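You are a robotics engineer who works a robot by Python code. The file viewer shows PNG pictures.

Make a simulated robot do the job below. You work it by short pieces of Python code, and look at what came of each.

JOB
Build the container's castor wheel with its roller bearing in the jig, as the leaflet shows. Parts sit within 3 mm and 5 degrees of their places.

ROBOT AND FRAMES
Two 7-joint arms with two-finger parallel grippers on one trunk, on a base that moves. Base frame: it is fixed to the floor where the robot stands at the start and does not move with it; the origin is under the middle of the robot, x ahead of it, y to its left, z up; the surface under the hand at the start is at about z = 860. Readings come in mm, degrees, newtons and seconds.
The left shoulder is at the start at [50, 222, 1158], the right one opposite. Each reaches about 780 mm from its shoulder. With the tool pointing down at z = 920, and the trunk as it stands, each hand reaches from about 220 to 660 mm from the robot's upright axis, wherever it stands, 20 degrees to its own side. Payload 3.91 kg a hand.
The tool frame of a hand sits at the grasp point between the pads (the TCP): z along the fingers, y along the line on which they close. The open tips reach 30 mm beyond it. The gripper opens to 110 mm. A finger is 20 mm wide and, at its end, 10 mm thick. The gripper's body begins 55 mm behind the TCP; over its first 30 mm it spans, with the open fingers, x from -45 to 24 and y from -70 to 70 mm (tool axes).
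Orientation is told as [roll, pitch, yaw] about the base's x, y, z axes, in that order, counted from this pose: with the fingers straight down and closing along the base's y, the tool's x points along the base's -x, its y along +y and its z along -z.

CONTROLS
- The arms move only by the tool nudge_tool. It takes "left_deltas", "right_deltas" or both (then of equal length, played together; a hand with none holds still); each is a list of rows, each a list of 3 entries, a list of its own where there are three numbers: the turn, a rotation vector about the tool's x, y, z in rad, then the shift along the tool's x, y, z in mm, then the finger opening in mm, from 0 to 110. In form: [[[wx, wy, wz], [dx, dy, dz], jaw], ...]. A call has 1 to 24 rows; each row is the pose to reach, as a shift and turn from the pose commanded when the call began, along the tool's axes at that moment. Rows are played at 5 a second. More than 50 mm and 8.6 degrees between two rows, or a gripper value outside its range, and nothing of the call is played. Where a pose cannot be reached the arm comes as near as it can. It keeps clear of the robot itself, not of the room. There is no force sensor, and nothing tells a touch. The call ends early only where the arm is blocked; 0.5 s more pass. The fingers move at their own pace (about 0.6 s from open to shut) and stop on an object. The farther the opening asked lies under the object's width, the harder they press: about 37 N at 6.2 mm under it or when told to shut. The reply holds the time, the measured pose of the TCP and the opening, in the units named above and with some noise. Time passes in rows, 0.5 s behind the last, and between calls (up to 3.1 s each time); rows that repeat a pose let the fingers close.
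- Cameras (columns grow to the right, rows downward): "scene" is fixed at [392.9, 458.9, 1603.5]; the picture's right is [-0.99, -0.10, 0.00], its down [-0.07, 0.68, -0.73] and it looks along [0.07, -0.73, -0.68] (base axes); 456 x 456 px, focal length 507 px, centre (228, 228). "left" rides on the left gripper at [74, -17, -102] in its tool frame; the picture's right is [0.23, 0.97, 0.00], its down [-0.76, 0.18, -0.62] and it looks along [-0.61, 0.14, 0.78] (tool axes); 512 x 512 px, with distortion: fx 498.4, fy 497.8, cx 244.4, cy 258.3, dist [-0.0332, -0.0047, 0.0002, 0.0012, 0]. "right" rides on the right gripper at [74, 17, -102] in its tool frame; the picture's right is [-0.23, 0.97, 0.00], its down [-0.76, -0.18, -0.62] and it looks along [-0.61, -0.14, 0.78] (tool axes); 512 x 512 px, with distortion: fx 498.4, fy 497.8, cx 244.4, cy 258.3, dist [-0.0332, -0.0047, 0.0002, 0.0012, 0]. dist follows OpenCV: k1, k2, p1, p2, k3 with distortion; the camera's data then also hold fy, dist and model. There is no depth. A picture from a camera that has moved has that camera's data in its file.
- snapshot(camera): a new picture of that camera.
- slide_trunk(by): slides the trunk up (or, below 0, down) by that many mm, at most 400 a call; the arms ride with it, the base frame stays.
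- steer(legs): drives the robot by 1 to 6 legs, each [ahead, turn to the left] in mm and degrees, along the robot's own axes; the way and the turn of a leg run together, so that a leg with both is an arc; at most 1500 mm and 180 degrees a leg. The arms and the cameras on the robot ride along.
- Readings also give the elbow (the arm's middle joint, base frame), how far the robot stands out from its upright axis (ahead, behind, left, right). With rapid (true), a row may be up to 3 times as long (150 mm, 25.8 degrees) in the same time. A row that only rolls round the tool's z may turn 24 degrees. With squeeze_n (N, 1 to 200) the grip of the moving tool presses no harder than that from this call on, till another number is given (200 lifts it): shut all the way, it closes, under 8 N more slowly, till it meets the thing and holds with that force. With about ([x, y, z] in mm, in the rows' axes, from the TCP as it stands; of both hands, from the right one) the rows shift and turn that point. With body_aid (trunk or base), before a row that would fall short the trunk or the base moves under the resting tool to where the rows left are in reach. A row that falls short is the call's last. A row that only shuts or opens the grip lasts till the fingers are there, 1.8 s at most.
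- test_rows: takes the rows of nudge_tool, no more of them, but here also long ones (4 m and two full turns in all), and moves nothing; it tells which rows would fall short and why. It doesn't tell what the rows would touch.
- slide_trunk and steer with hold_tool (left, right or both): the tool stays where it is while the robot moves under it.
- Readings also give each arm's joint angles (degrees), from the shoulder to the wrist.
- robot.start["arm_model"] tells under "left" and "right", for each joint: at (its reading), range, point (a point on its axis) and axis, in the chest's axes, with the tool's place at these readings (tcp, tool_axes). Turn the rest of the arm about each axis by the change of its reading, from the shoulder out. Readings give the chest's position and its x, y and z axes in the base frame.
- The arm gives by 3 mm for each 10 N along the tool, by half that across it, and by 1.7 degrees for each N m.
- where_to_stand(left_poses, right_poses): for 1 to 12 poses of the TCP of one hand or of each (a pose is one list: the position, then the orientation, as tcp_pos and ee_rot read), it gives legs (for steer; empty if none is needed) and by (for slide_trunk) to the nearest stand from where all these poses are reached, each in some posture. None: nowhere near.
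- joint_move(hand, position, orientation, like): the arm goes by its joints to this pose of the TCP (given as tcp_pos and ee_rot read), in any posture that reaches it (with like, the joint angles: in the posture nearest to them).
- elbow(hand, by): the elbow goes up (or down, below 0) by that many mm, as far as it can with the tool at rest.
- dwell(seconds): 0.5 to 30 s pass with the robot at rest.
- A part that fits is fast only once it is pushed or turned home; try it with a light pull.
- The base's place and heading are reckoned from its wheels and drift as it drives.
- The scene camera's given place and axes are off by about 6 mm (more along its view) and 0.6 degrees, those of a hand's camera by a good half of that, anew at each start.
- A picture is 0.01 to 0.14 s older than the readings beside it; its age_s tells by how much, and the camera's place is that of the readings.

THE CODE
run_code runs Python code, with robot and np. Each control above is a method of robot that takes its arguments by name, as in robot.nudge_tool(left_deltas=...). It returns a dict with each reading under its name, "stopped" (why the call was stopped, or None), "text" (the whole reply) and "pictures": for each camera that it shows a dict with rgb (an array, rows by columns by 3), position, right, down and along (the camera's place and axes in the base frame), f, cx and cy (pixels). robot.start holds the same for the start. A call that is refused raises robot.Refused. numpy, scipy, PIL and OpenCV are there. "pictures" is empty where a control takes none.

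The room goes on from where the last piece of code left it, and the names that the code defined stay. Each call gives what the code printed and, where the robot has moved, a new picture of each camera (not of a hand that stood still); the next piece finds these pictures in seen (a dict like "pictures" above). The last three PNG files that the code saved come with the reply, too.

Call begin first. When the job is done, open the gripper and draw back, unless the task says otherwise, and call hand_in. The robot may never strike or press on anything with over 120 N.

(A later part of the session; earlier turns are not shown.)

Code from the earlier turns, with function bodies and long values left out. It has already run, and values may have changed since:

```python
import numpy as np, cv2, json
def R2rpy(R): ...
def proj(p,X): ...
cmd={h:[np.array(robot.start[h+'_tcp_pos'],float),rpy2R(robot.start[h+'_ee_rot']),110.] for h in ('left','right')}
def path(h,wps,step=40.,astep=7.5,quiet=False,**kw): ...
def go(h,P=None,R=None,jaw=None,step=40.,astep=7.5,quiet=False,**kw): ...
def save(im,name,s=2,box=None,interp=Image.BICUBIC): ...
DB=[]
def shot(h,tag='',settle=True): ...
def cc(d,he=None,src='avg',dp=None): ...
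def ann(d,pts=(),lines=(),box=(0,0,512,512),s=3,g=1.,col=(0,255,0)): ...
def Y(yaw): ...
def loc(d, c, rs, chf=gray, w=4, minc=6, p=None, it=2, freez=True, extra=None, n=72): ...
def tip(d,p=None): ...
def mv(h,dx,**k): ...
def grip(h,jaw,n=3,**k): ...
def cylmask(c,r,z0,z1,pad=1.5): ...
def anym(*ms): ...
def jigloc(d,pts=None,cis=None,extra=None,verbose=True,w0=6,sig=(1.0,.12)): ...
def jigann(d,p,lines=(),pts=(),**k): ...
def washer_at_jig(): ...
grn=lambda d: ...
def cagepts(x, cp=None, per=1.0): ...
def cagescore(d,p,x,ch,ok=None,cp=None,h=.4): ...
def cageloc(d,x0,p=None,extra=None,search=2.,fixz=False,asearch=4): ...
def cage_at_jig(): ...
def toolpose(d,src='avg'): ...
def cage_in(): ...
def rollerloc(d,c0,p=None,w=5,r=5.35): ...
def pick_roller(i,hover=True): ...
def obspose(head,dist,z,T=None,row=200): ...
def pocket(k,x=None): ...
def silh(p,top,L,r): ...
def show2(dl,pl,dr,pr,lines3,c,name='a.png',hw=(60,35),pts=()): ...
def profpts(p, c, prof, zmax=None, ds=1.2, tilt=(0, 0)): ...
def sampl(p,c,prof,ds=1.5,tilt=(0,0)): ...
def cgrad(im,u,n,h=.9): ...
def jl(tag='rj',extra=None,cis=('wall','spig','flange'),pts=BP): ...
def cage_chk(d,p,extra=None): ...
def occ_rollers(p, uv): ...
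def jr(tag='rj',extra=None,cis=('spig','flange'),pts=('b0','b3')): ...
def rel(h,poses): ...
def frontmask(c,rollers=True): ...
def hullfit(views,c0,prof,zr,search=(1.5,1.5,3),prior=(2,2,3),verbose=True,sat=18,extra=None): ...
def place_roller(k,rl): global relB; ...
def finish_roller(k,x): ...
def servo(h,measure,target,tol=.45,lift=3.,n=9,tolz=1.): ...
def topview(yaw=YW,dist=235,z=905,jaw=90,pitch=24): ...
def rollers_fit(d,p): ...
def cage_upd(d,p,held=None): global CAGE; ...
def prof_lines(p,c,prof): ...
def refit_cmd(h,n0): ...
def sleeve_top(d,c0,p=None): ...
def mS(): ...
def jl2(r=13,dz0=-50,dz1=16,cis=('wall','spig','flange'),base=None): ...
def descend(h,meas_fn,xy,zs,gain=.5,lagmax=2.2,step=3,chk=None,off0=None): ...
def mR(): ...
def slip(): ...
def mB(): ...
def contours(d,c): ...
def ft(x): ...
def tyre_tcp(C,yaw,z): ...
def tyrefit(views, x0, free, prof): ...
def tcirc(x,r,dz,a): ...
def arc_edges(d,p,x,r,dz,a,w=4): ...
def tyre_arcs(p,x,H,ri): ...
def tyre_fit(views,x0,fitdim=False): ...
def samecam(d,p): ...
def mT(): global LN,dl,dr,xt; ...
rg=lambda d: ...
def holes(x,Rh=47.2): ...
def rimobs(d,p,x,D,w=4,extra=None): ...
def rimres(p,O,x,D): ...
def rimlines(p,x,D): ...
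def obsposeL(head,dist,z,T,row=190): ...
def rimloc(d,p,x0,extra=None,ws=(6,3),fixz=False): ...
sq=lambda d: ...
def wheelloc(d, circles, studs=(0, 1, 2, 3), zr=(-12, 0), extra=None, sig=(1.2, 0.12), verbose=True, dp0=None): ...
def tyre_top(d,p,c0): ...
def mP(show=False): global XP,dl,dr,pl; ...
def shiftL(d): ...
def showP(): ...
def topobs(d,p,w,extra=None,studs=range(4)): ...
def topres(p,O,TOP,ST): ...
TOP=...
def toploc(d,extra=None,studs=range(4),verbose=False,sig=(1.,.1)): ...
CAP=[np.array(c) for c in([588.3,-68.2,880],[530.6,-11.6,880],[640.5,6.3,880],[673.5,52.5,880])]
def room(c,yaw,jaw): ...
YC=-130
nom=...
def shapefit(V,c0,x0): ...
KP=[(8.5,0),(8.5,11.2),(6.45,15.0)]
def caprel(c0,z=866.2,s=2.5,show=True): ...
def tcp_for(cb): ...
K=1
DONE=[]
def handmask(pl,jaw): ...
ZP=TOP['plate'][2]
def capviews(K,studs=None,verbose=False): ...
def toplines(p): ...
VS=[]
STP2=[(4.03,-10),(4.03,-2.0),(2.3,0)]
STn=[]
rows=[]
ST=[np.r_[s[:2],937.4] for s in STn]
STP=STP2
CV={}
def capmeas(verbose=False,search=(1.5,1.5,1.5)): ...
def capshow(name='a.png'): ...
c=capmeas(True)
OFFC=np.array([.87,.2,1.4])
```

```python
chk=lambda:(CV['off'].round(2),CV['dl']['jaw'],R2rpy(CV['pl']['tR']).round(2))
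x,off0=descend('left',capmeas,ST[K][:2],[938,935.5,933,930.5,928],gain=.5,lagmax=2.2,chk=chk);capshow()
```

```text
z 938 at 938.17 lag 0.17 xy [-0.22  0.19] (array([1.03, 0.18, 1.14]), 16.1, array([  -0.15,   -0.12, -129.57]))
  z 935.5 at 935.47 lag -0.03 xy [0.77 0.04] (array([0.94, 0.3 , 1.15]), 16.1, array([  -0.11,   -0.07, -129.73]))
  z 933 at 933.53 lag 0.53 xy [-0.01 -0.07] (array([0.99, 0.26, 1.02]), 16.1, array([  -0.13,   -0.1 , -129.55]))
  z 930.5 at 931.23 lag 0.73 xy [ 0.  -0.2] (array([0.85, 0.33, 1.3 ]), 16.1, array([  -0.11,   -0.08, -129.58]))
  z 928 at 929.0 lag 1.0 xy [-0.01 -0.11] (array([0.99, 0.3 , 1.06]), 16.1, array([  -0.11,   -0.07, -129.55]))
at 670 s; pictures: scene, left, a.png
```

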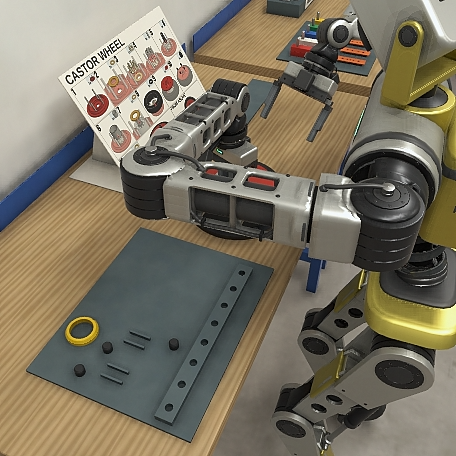

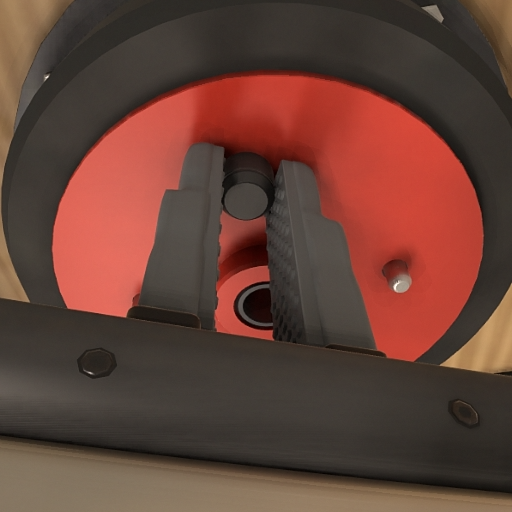

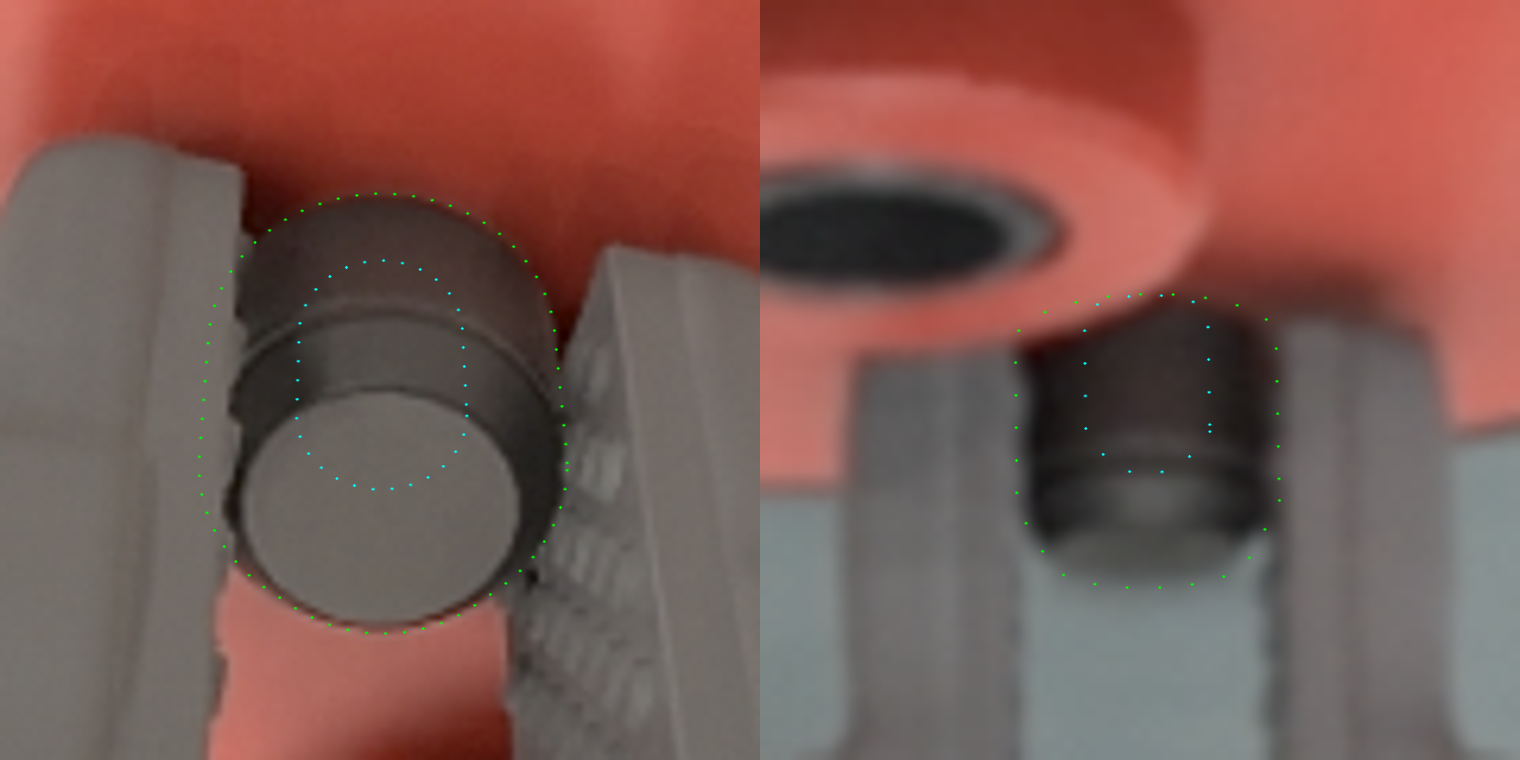

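```python
x,off0=descend('left',capmeas,ST[K][:2],[926,924,922,920],gain=0,lagmax=9,chk=chk,off0=off0);capshow()
```

```text
z 926 at 928.49 lag 2.49 xy [0.16 0.38] (array([1.44, 0.04, 0.26]), 16.1, array([  -0.11,   -0.06, -129.64]))
  z 924 at 928.47 lag 4.47 xy [0.11 0.43] (array([ 1.44, -0.05,  0.25]), 16.1, array([  -0.06,   -0.05, -129.68]))
  z 922 at 928.46 lag 6.46 xy [-0.01  0.35] (array([ 1.4 , -0.02,  0.32]), 16.1, array([  -0.01,   -0.07, -129.61]))
  z 920 at 928.44 lag 8.44 xy [-0.08  0.39] (array([ 1.36, -0.1 ,  0.35]), 16.1, array([   0.02,   -0.05, -129.61]))
at 674 s; pictures: scene, a.png
```

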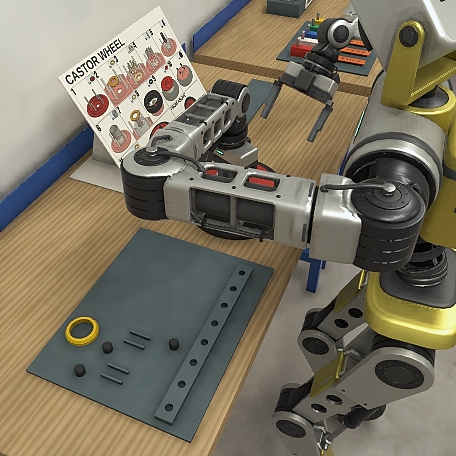

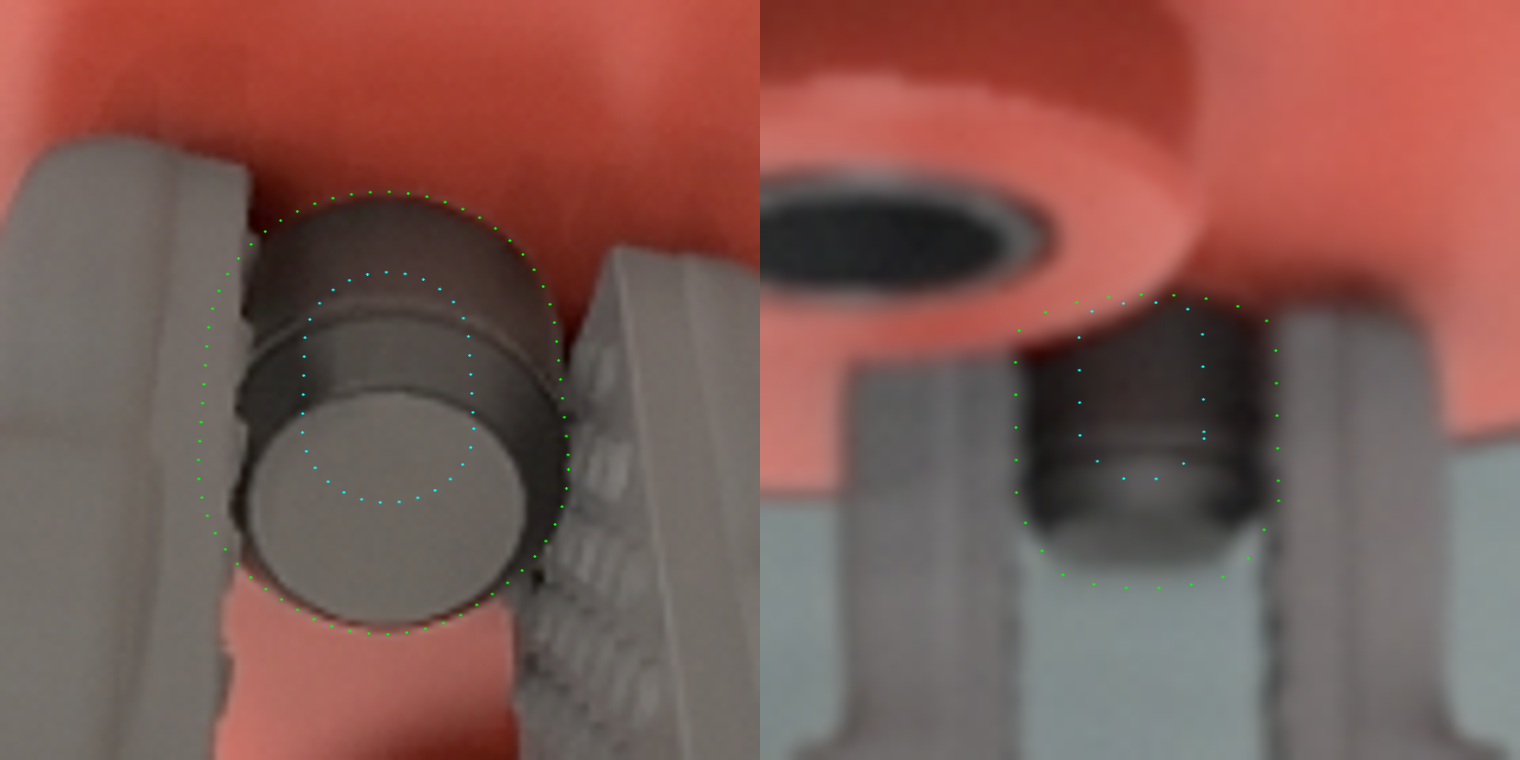

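```python
def handz():
    dl,pl,dr,pr,hm=capviews(K);cb=tip(dl,pl)+pl['tR']@OFFC
    CV.update(dl=dl,pl=pl,dr=dr,pr=pr,c=cb,cb=cb);return cb
print('pressed',handz())
for z in (925,927.5,929,930):
    go('left',np.r_[cmd['left'][0][:2],z+off0],step=3,quiet=True);c=handz();print(z,c.round(2),'lag',round(c[2]-z,2),CV['dl']['P'],CV['dl']['jaw'])
capshow()
```

```text
pressed [ 472.77 -346.94  927.39]
925 [ 472.42 -347.09  927.77] lag 2.77 [ 473.  -346.9  958.2] 16.1
927.5 [ 472.38 -347.09  927.75] lag 0.25 [ 473.  -347.   958.2] 16.1
929 [ 472.36 -347.09  927.73] lag -1.27 [ 473.  -347.1  958.2] 16.1
930 [ 472.39 -347.1   927.73] lag -2.27 [ 473.  -347.1  958.2] 16.1
at 679 s; pictures: scene, a.png
```

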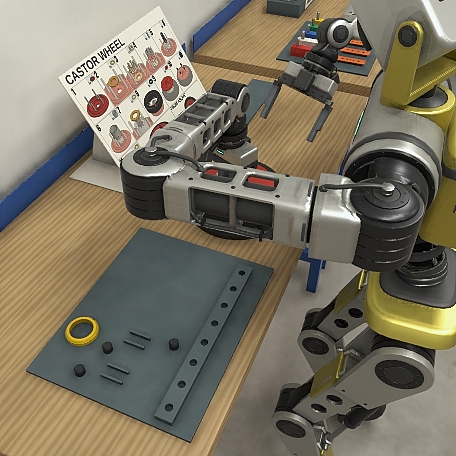

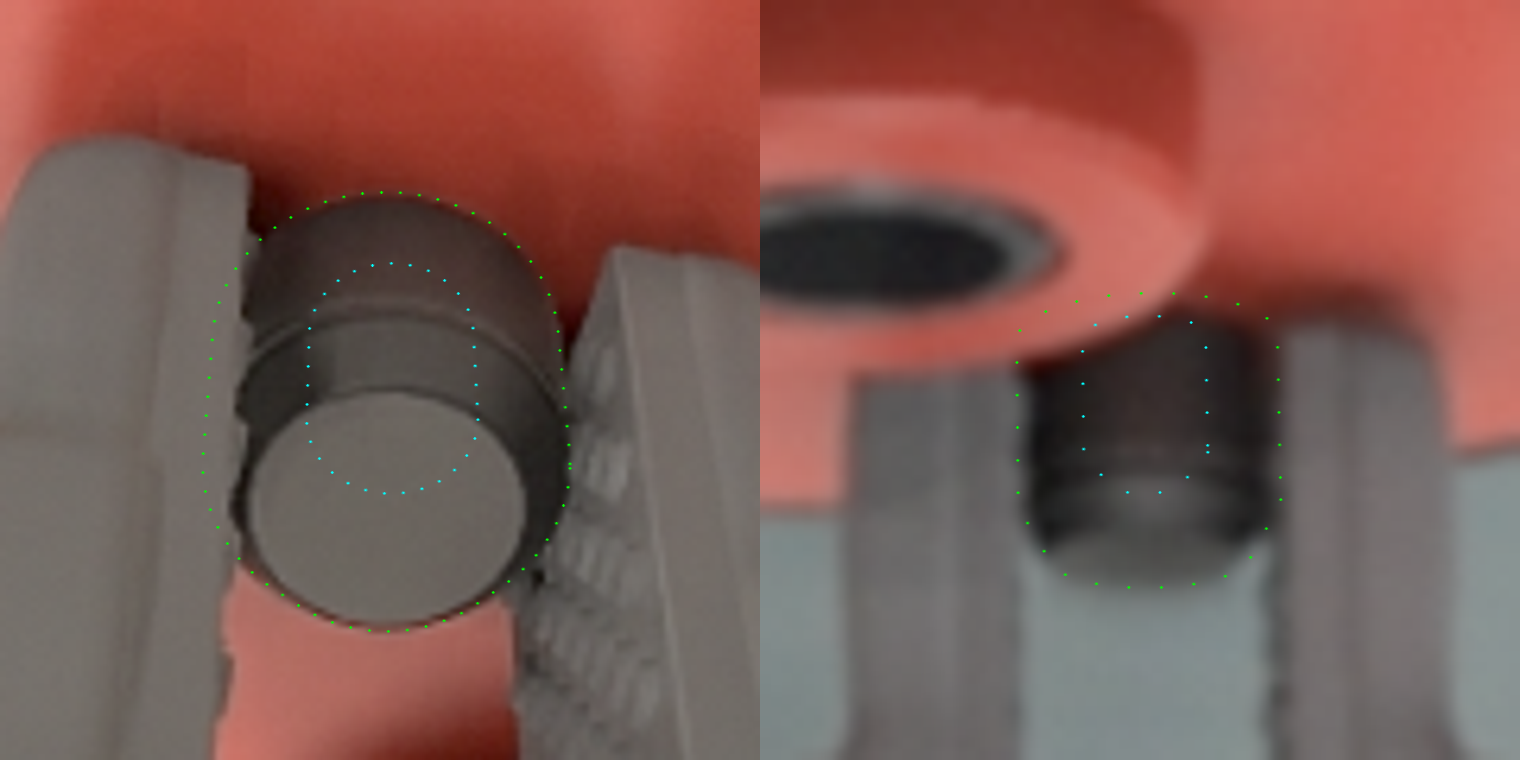

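```python
for z in (931,):
    go('left',np.r_[cmd['left'][0][:2],z+off0],step=3,quiet=True);c=handz();print(z,c.round(2),'lag',round(c[2]-z,2),CV['dl']['P'],CV['dl']['jaw'])
def release_cap():
    xy=cmd['left'][0][:2]
    path('left',[(np.r_[xy,921+off0],None,None,3),(np.r_[xy,921+off0],None),(np.r_[xy,927.7+off0],None,None,3)],quiet=True)
    print(handz())
    grip('left',23,n=4)
    mv('left',[0,0,28],step=6)
release_cap()
DONE.append(K)
def seated(i,verbose=True):
    dl=shot('left','seat');dr=shot('right','seat',settle=False)
    ms=[cylmask(ST[j],8.5,ZP,ZP+17,1.5) for j in DONE];studs=[j for j in range(4) if j not in DONE]
    pl=toploc(dl,extra=anym(*ms),studs=studs);hm=handmask(pl,dl['jaw']);pr=toploc(dr,extra=anym(hm,*ms),studs=studs)
    hub=cylmask(TOP['bore'],20,ZP,938.6,1.)
    def ex(p,u):
        front=np.linalg.norm(TOP['bore'][:2]-p['position'][:2])<np.linalg.norm(ST[i][:2]-p['position'][:2])
        return hub(p,u) if front else np.zeros(len(u),bool)
    c=hullfit([(dl,pl),(dr,pr)],np.r_[ST[i][:2],ZP+.5],KP,(0,20),search=(1.5,1.5,3),prior=(3,3,5),extra=ex)
    print('cap',i,'rel. to stud and plate',c-np.r_[ST[i][:2],ZP])
    show2(dl,pl,dr,pr,[lambda p:sampl(p,c,KP,3)[0]],c+[0,0,7],hw=(60,35));return c
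SE={K:seated(K)}
```

```text
931 [ 472.39 -347.09  927.74] lag -3.26 [ 473.  -347.1  958.2] 16.1
[ 472.41 -347.1   927.74]
jaw 22.7 t 683.1
left pos [ 472.2 -346.5  985.8] rot [   0.    -0.2 -129.8] jaw 22.7 | err [ 0.19  0.06 -1.3 ] [-0.15  0.13  0.2 ] t 684.4
  hull [ 472.69 -347.14  927.93] moved [-0.21 -0.39 -0.05] [0.98 0.99] [109, 46]
cap 1 rel. to stud and plate [-0.21 -0.39  0.45]
at 685 s; pictures: scene, left, a.png
```

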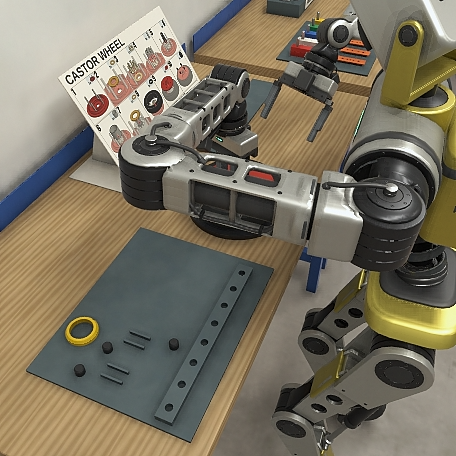

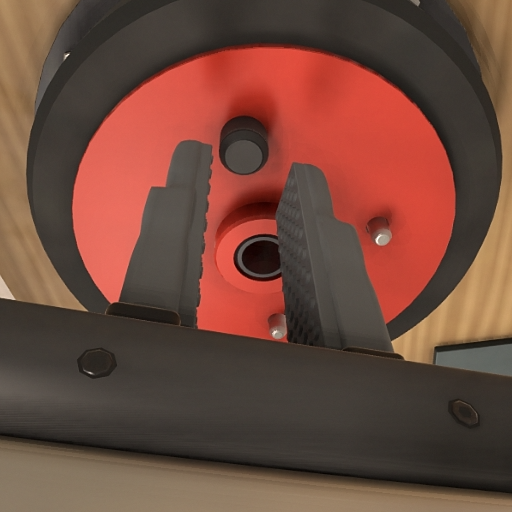

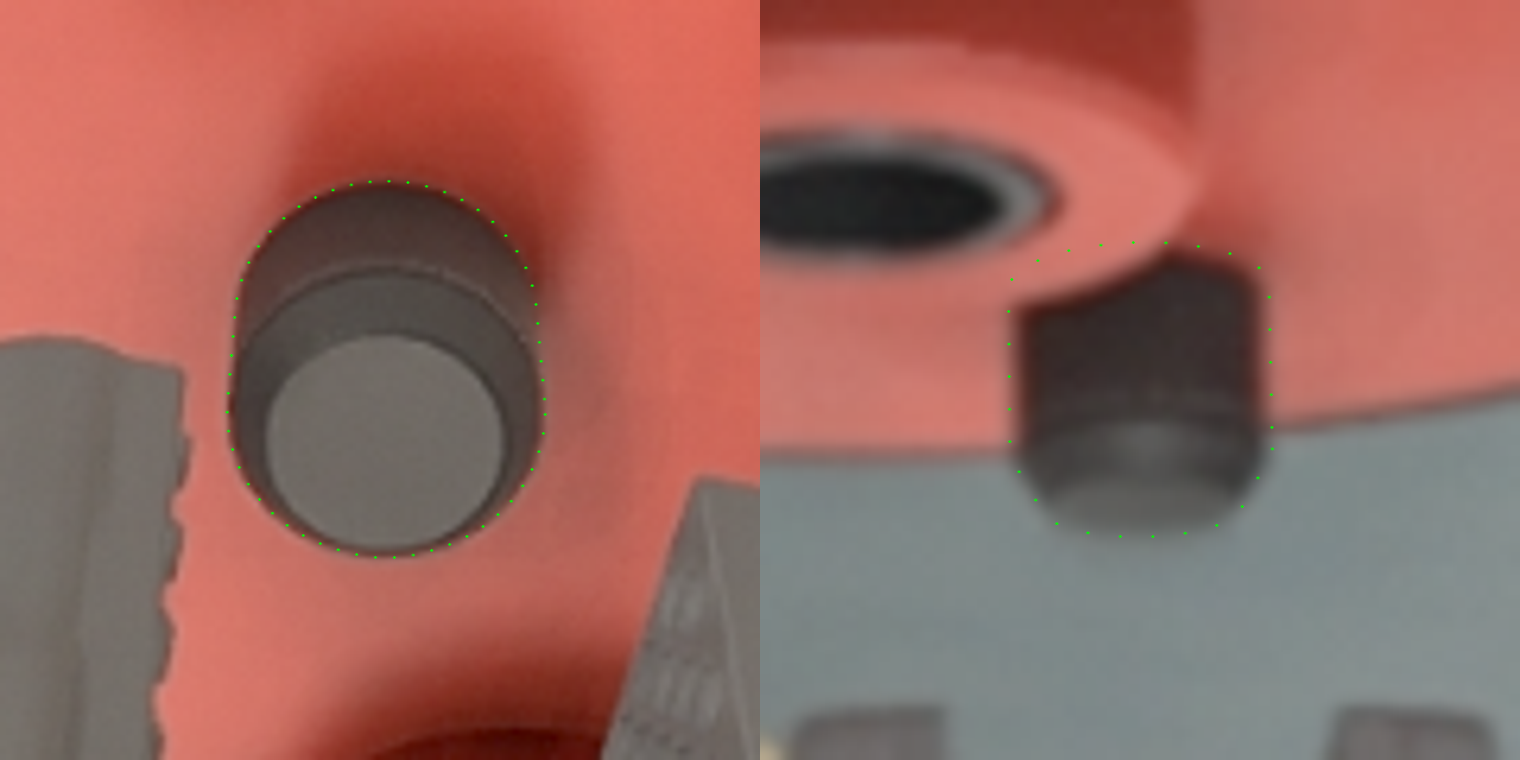

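```python
def tocap(xy):
    path('left',[(np.r_[cmd['left'][0][:2],1010],None,27,25),(np.r_[xy,1010],None,27,35),(np.r_[xy,925],None,27,20)])
    c,t,d,p=caprel(np.array(xy),s=3.5);return c
print(CAP)
c=tocap(np.array(CAP[1][:2]))
```

```text
[array([588.3, -68.2, 880. ]), array([530.6, -11.6, 880. ]), array([640.5,   6.3, 880. ]), array([673.5,  52.5, 880. ])]
left pos [531.3 -10.4 923.6] rot [   0.    -0.2 -129.8] jaw 26.9 | err [ 0.7  1.2 -1.4] [-0.15  0.13  0.2 ] t 688.6
  hull [531.51 -12.27 866.2 ] moved [ 0.91 -0.67 -0.  ] [0.9] [118]
  tip [530.64 -10.97 895.2 ] cap-tip (tool) [-0.38  1.53 29.  ] jaw 26.9
at 689 s; pictures: scene, left, a.png
```

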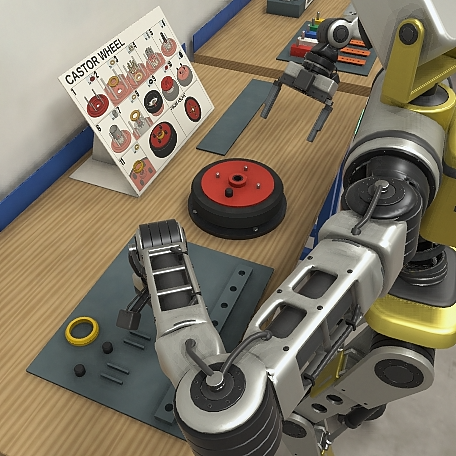

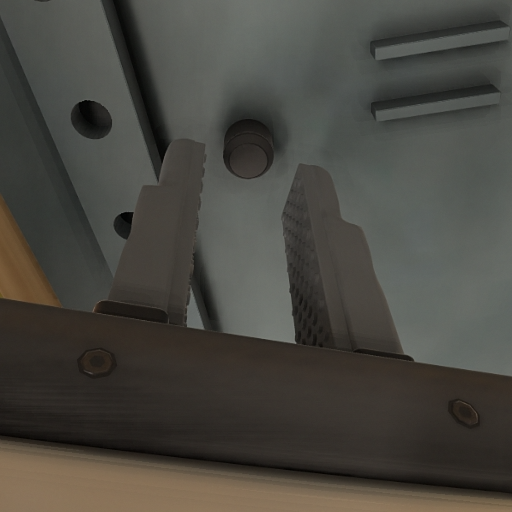

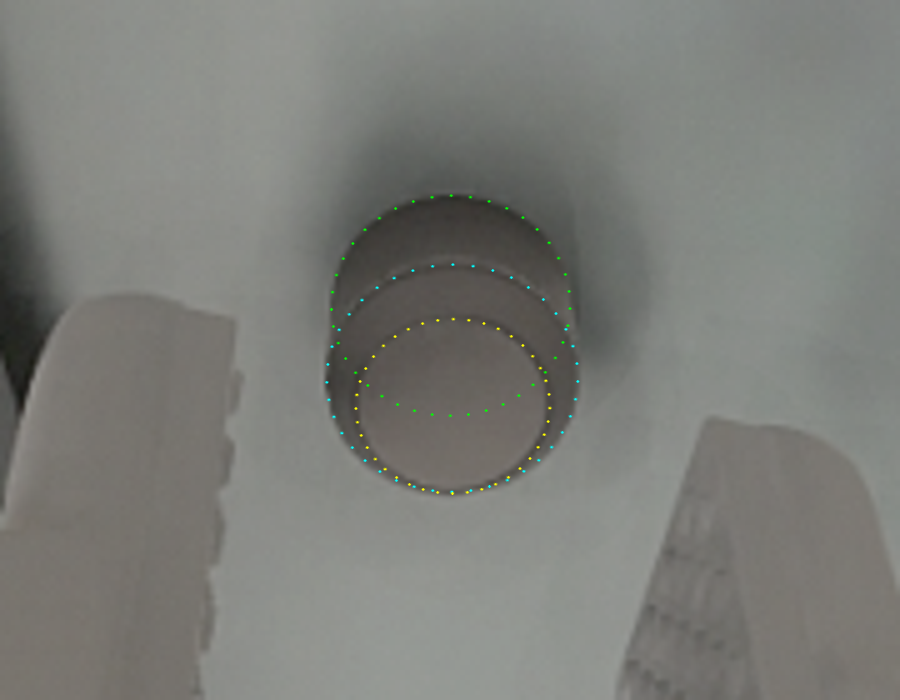

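```python
def foot(d,c,jaw=27,yaw=YC,zs=(866.2,880),name='a.png'):
    p=cc(d);L=[]
    for z in zs:
        pts=[]
        for sg in(-1,1):
            for x in np.linspace(-10.5,10.5,8): pts+=[[x,sg*jaw/2,0],[x,sg*(jaw/2+12),0]]
            for y in np.linspace(0,12,5): pts+=[[10.5,sg*(jaw/2+y),0],[-10.5,sg*(jaw/2+y),0]]
        L.append(proj(p,np.array(pts)@Y(yaw).T+np.r_[c[:2],z]))
    save(ann(d,[],L,box=(40,20,460,320),s=3,g=.6),name,1)
foot(DB[-1],c)
```

```text
at 689 s; pictures: a.png
```

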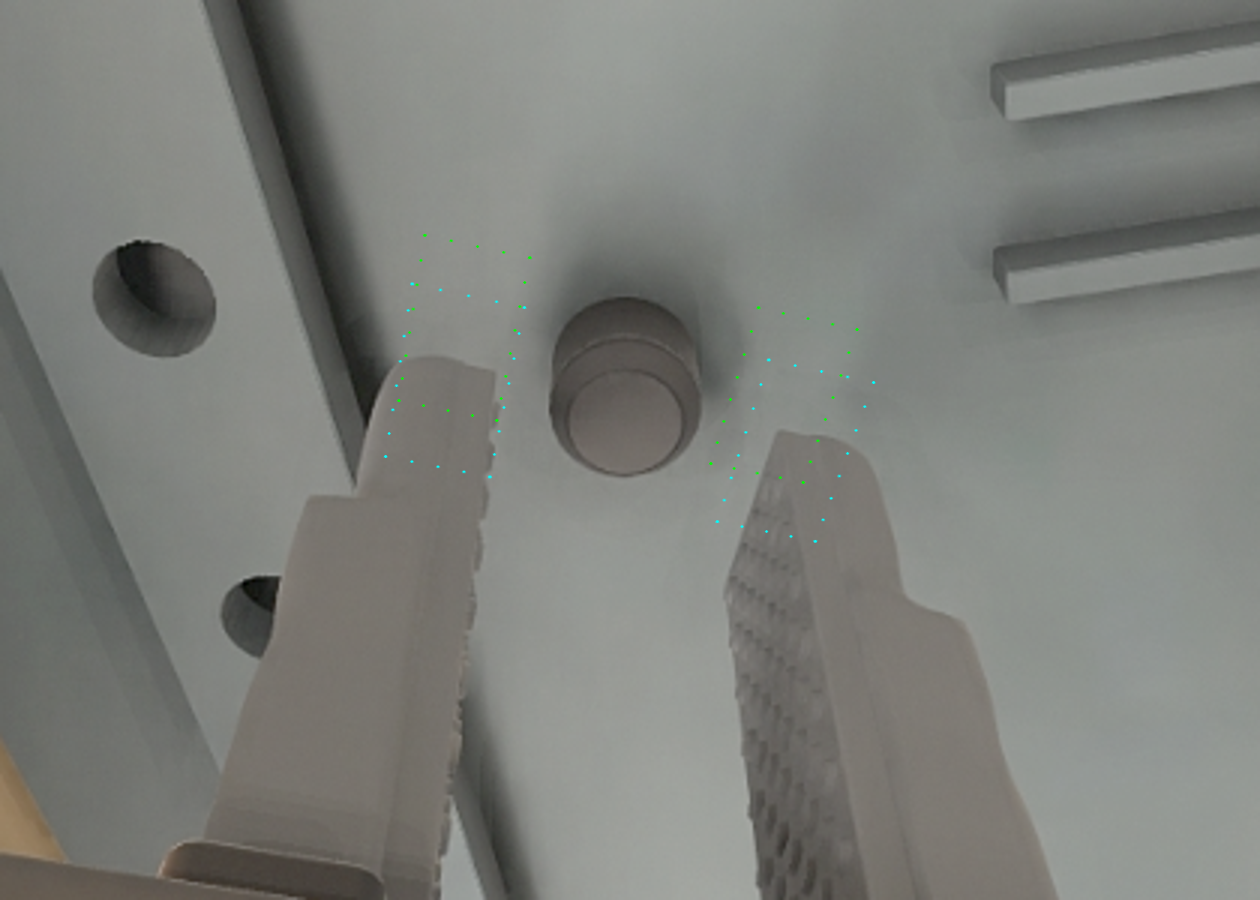

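```python
def downcap(c,jaw=27):
    go('left',np.r_[c[:2],912],jaw=jaw,step=6,quiet=True)
    c,t,d,p=caprel(c,show=False)
    go('left',np.r_[cmd['left'][0][:2]+(c-t)[:2]*.7,898.6],step=4,quiet=True)
    c,t,d,p=caprel(c);return c,t,d,p
c,t,d,p=downcap(c,24)
```

```text
hull [531.24 -12.23 866.2 ] moved [-0.27  0.05 -0.  ] [0.84] [117]
  tip [532.26 -12.45 882.83] cap-tip (tool) [-0.46 -0.91 16.63] jaw 23.8
  hull [530.85 -12.44 866.2 ] moved [-0.39 -0.22 -0.  ] [0.75] [135]
  tip [531.55 -12.32 869.41] cap-tip (tool) [-0.54 -0.46  3.21] jaw 23.8
at 692 s; pictures: scene, left, a.png
```

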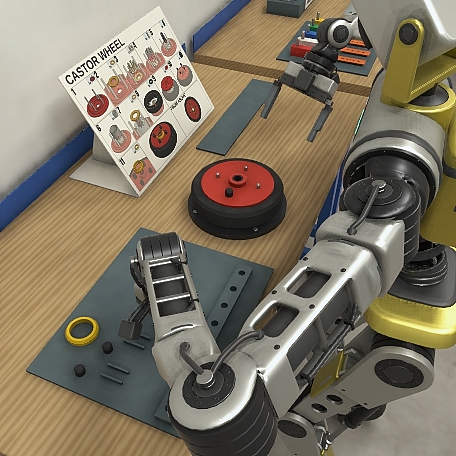

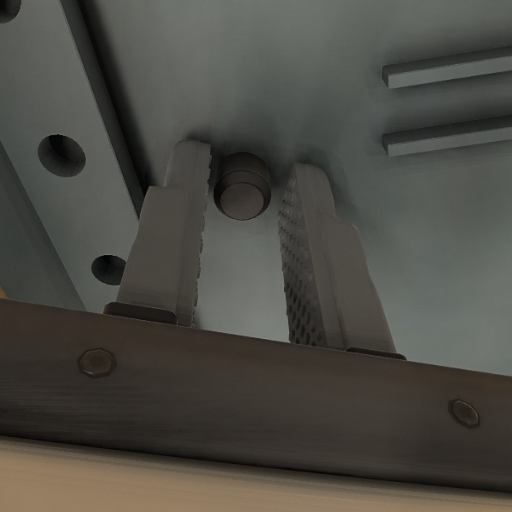

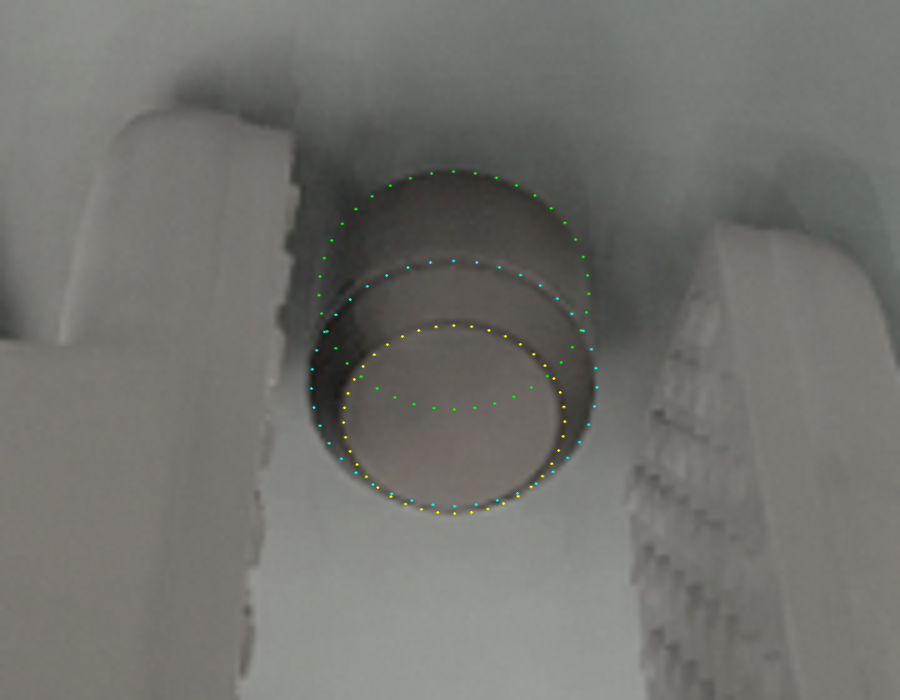

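```python
def takecap(c,k):
    global OFFC,K
    grip('left',0,n=6,squeeze_n=30)
    c,t,d,p=caprel(c,show=False);o=p['tR'].T@(c-t)
    mv('left',[0,0,30],step=10,quiet=True)
    d=shot('left','capheld');p=cc(d);cb=tip(d,p)+p['tR']@o
    c2=hullfit([(d,p)],cb,KP,(0,20),search=(1.5,1.5,0),prior=(5,5,.1),extra=nom);OFFC=p['tR'].T@(c2-tip(d,p));print(o,OFFC,d['jaw'])
    assert 14.5<d['jaw']<17.5 and np.linalg.norm(o-OFFC)<1
    K=k;T=tcp_for(np.r_[ST[K][:2],ST[K][2]+12])
    path('left',[(np.r_[cmd['left'][0][:2],1010],None,None,30),(np.r_[T[:2],1010],None,None,35),(T,None,None,10)])
    x=capmeas(True);print(CV['off'],x-ST[K]);OFFC=CV['off'].copy();capshow()
takecap(c,3)
```

```text
jaw 16.0 t 693.7
  hull [531.54 -13.26 866.2 ] moved [ 0.69 -0.82  0.  ] [0.8] [48]
  tip [531.55 -12.32 869.41] cap-tip (tool) [-0.73  0.6   3.21] jaw 16.0
  hull [531.11 -12.72 895.99] moved [-0.16 -0.01  0.  ] [1.] [47]
[-0.73  0.6   3.21] [-0.83  0.48  3.21] 16.0
left pos [ 445.9 -434.6  982.3] rot [  -0.1   -0.2 -129.8] jaw 16.0 | err [ 1.11  0.99 -0.31] [-0.09  0.21  0.2 ] t 699.9
  top dp [-0.38 -0.2  -0.24  0.17  0.01  0.1 ] {'plate': 33, 'bore': 23, 0: 20} 0.41
  top dp [ 0.96  2.2  -0.65 -0.05 -0.05 -0.14] {'plate': 96, 'bore': 15, 0: 21, 3: 20} 0.45
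  hull [ 445.52 -435.17  951.69] moved [0.6  1.08 1.64] [0.95 0.96] [48, 80]
[0.38 0.24 1.57] [ 0.9   1.37 14.29]
at 700 s; pictures: scene, left, a.png
```

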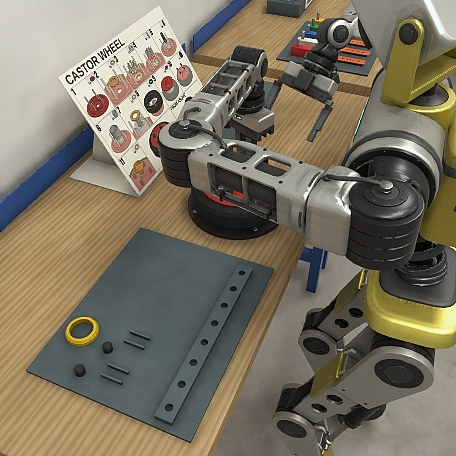

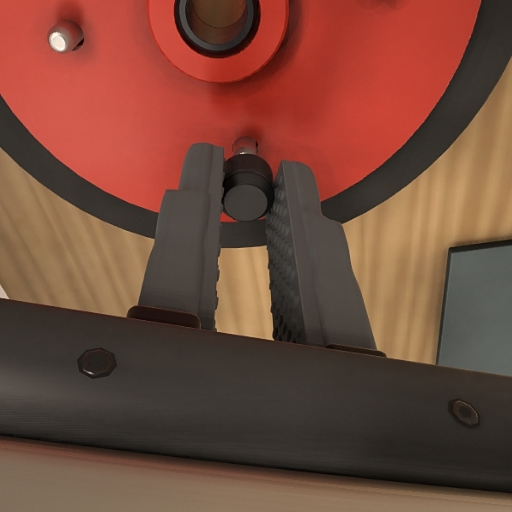

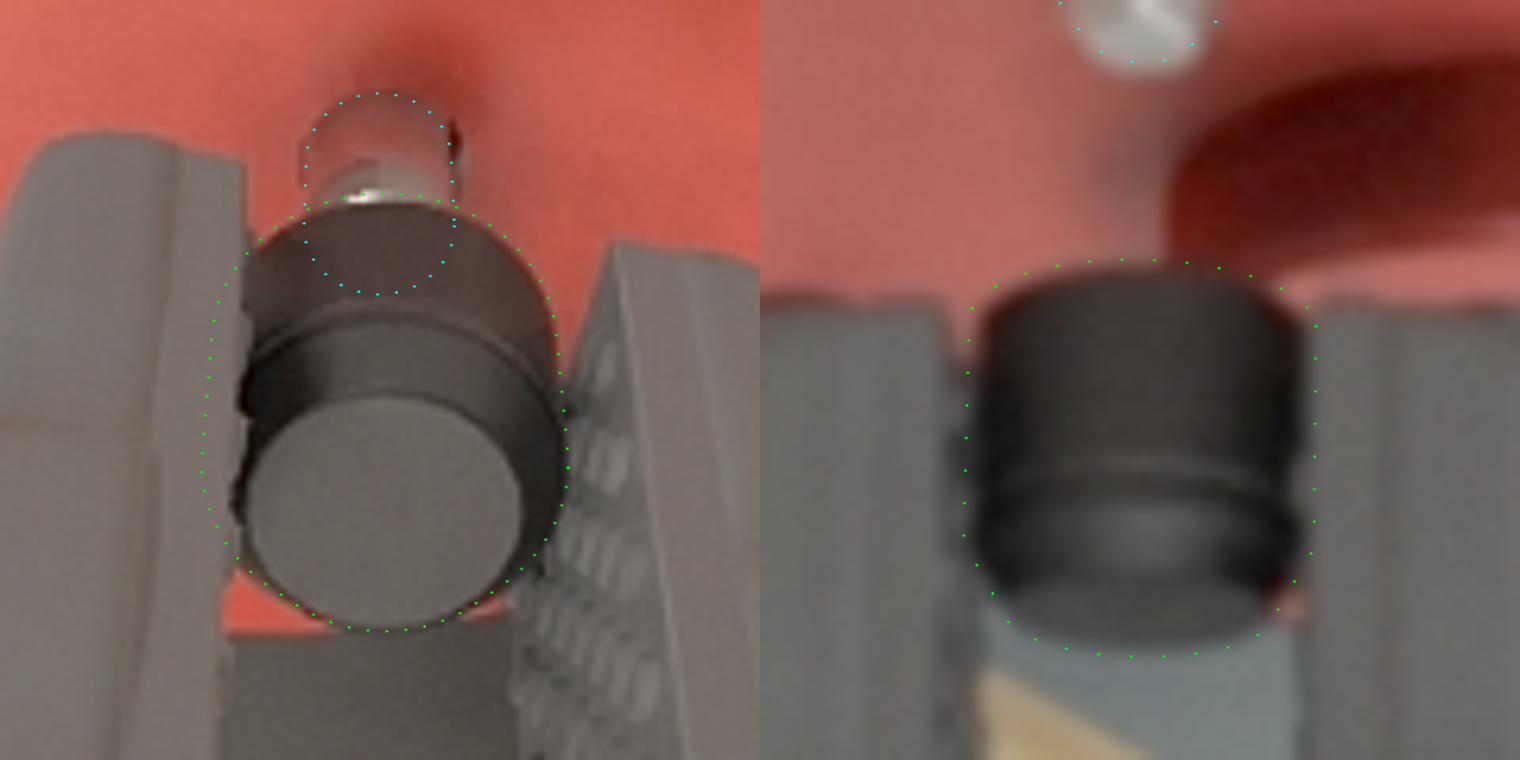

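```python
x=servo('left',capmeas,np.r_[ST[K][:2],ST[K][2]+3],tol=.35,tolz=1.,n=7);capshow();print(CV['off'])
```

```text
err [ -1.05  -1.51 -11.49]
   err [ 0.16 -0.1  -0.07]
[0.31 0.25 1.15]
at 703 s; pictures: scene, left, a.png
```

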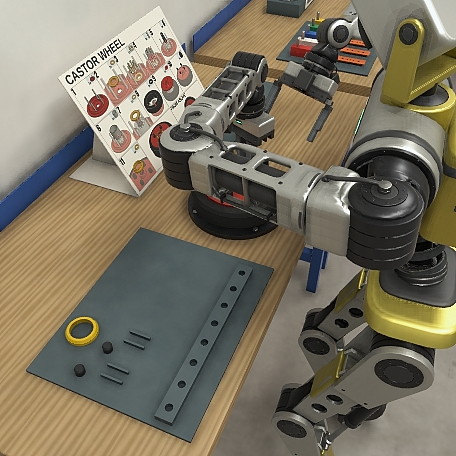

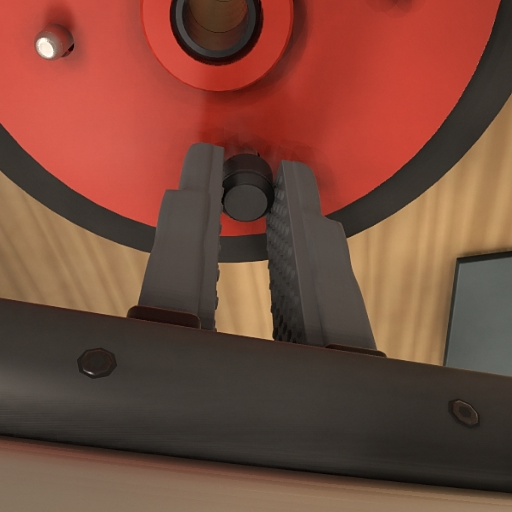

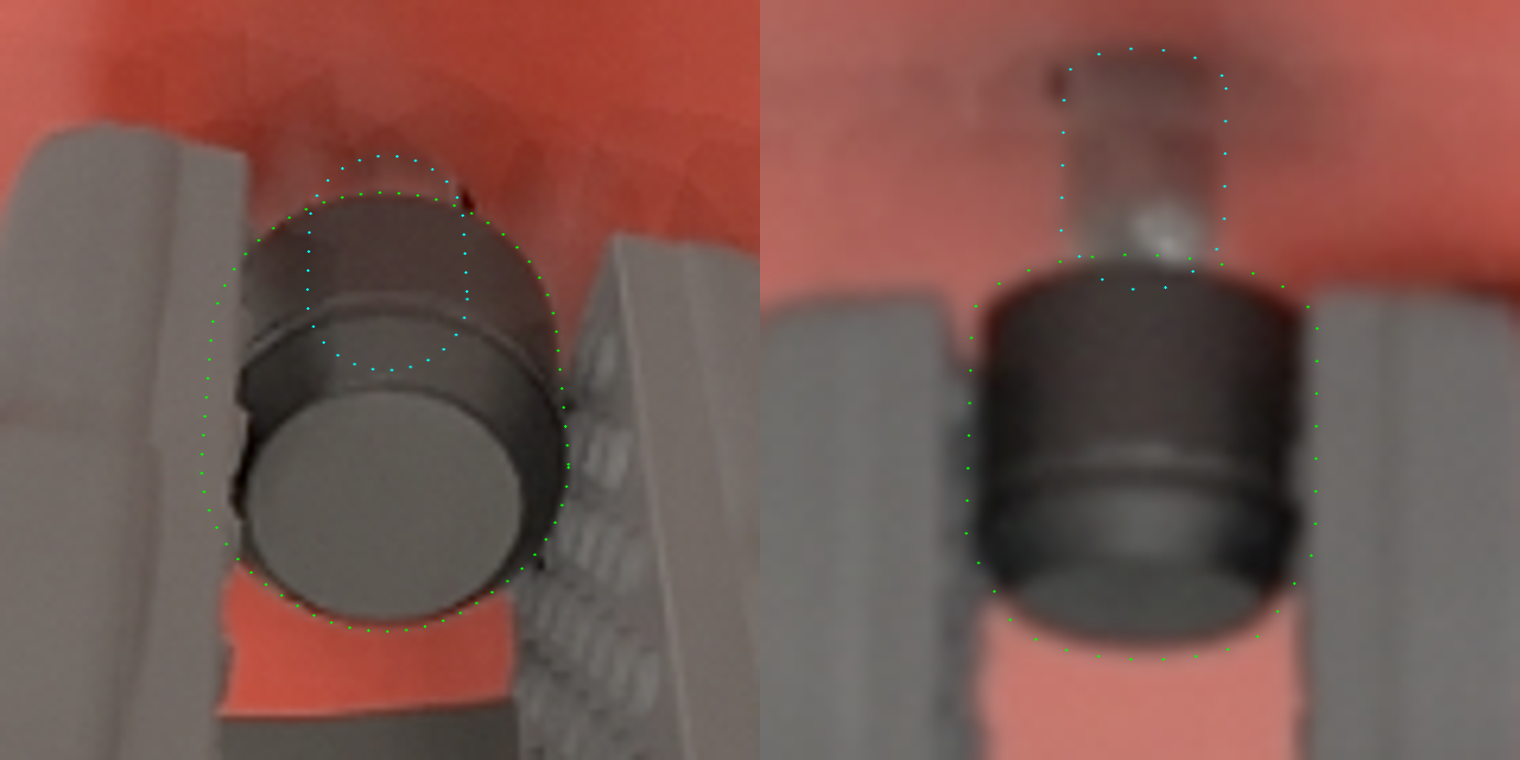

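```python
OFFC=(OFFC+CV['off'])/2
x,off0=descend('left',capmeas,ST[K][:2],[938,935.5,933,930.5,928],gain=.5,lagmax=2.2,chk=chk);capshow()
```

```text
z 938 at 937.57 lag -0.43 xy [-0.01  0.19] (array([0.38, 0.3 , 1.12]), 16.0, array([  -0.14,   -0.07, -129.84]))
  z 935.5 at 935.57 lag 0.07 xy [-0.05  0.2 ] (array([0.38, 0.27, 1.08]), 16.0, array([  -0.14,   -0.05, -129.85]))
  z 933 at 932.59 lag -0.41 xy [-0.02 -0.46] (array([0.39, 0.28, 1.06]), 16.0, array([  -0.17,   -0.03, -129.88]))
  z 930.5 at 930.29 lag -0.21 xy [ 0.02 -0.35] (array([0.32, 0.29, 1.19]), 16.0, array([  -0.2 ,    0.09, -129.76]))
  z 928 at 928.19 lag 0.19 xy [ 0.08 -0.38] (array([0.36, 0.36, 1.12]), 16.0, array([  -0.19,    0.06, -129.82]))
at 708 s; pictures: scene, left, a.png
```

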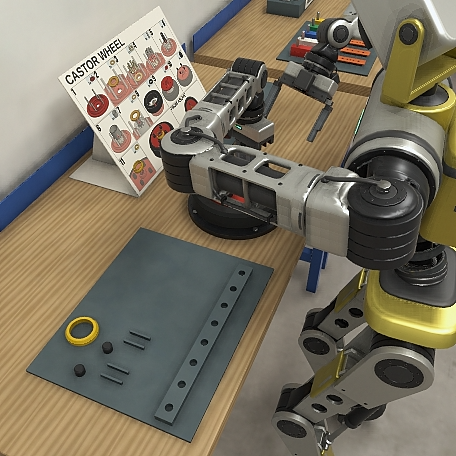

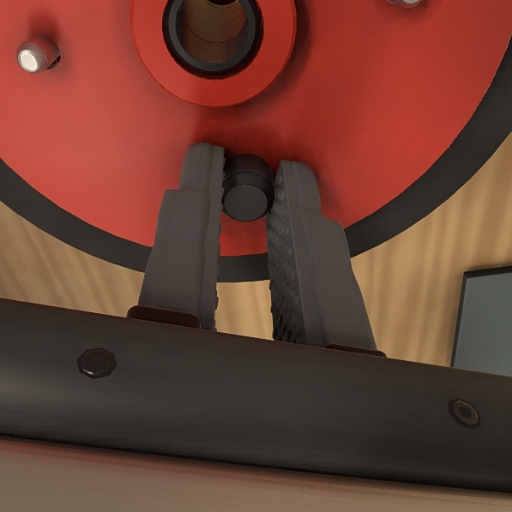

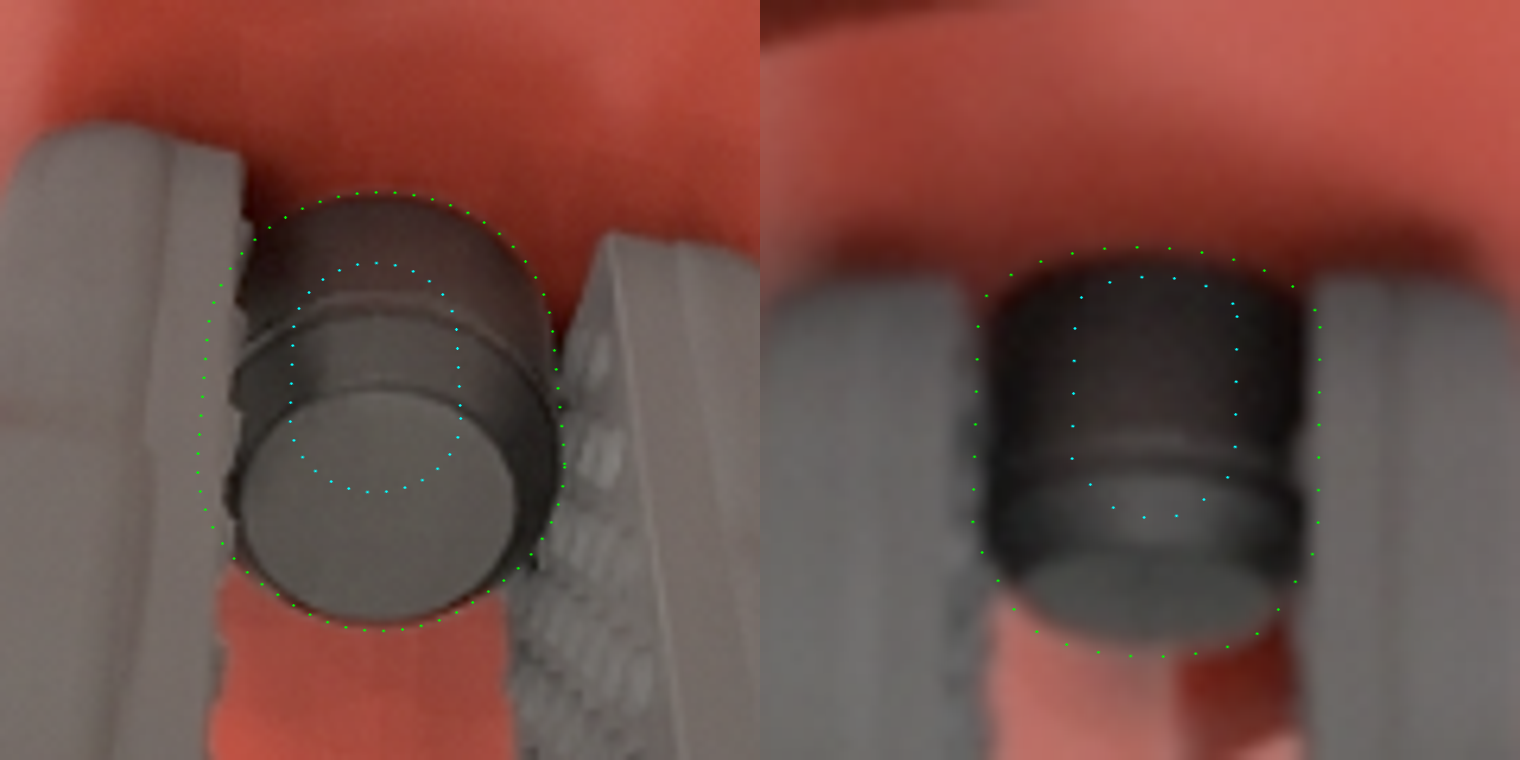

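```python
def push_pull():
    global OFFC
    OFFC=CV['off'].copy()
    for z in (925,922,920,924,927.7,929.5,931):
        go('left',np.r_[cmd['left'][0][:2],z+off0],step=2,quiet=True);c=handz();print(z,c.round(2),'lag',round(c[2]-z,2),CV['dl']['P'],CV['dl']['jaw'])
    capshow()
push_pull()
```

```text
925 [ 444.65 -436.94  927.79] lag 2.79 [ 445.4 -436.   958.5] 16.0
922 [ 444.69 -436.89  927.88] lag 5.88 [ 445.5 -435.9  958.6] 16.0
920 [ 444.74 -436.87  927.9 ] lag 7.9 [ 445.4 -435.9  958.5] 16.0
924 [ 444.71 -436.73  928.03] lag 4.03 [ 445.4 -435.8  958.7] 16.0
927.7 [ 444.7  -436.54  928.27] lag 0.57 [ 445.4 -435.6  958.9] 16.0
929.5 [ 444.73 -436.54  928.27] lag -1.23 [ 445.5 -435.6  958.9] 16.0
931 [ 444.69 -436.54  928.26] lag -2.74 [ 445.5 -435.6  958.9] 16.0
at 715 s; pictures: scene, a.png
```

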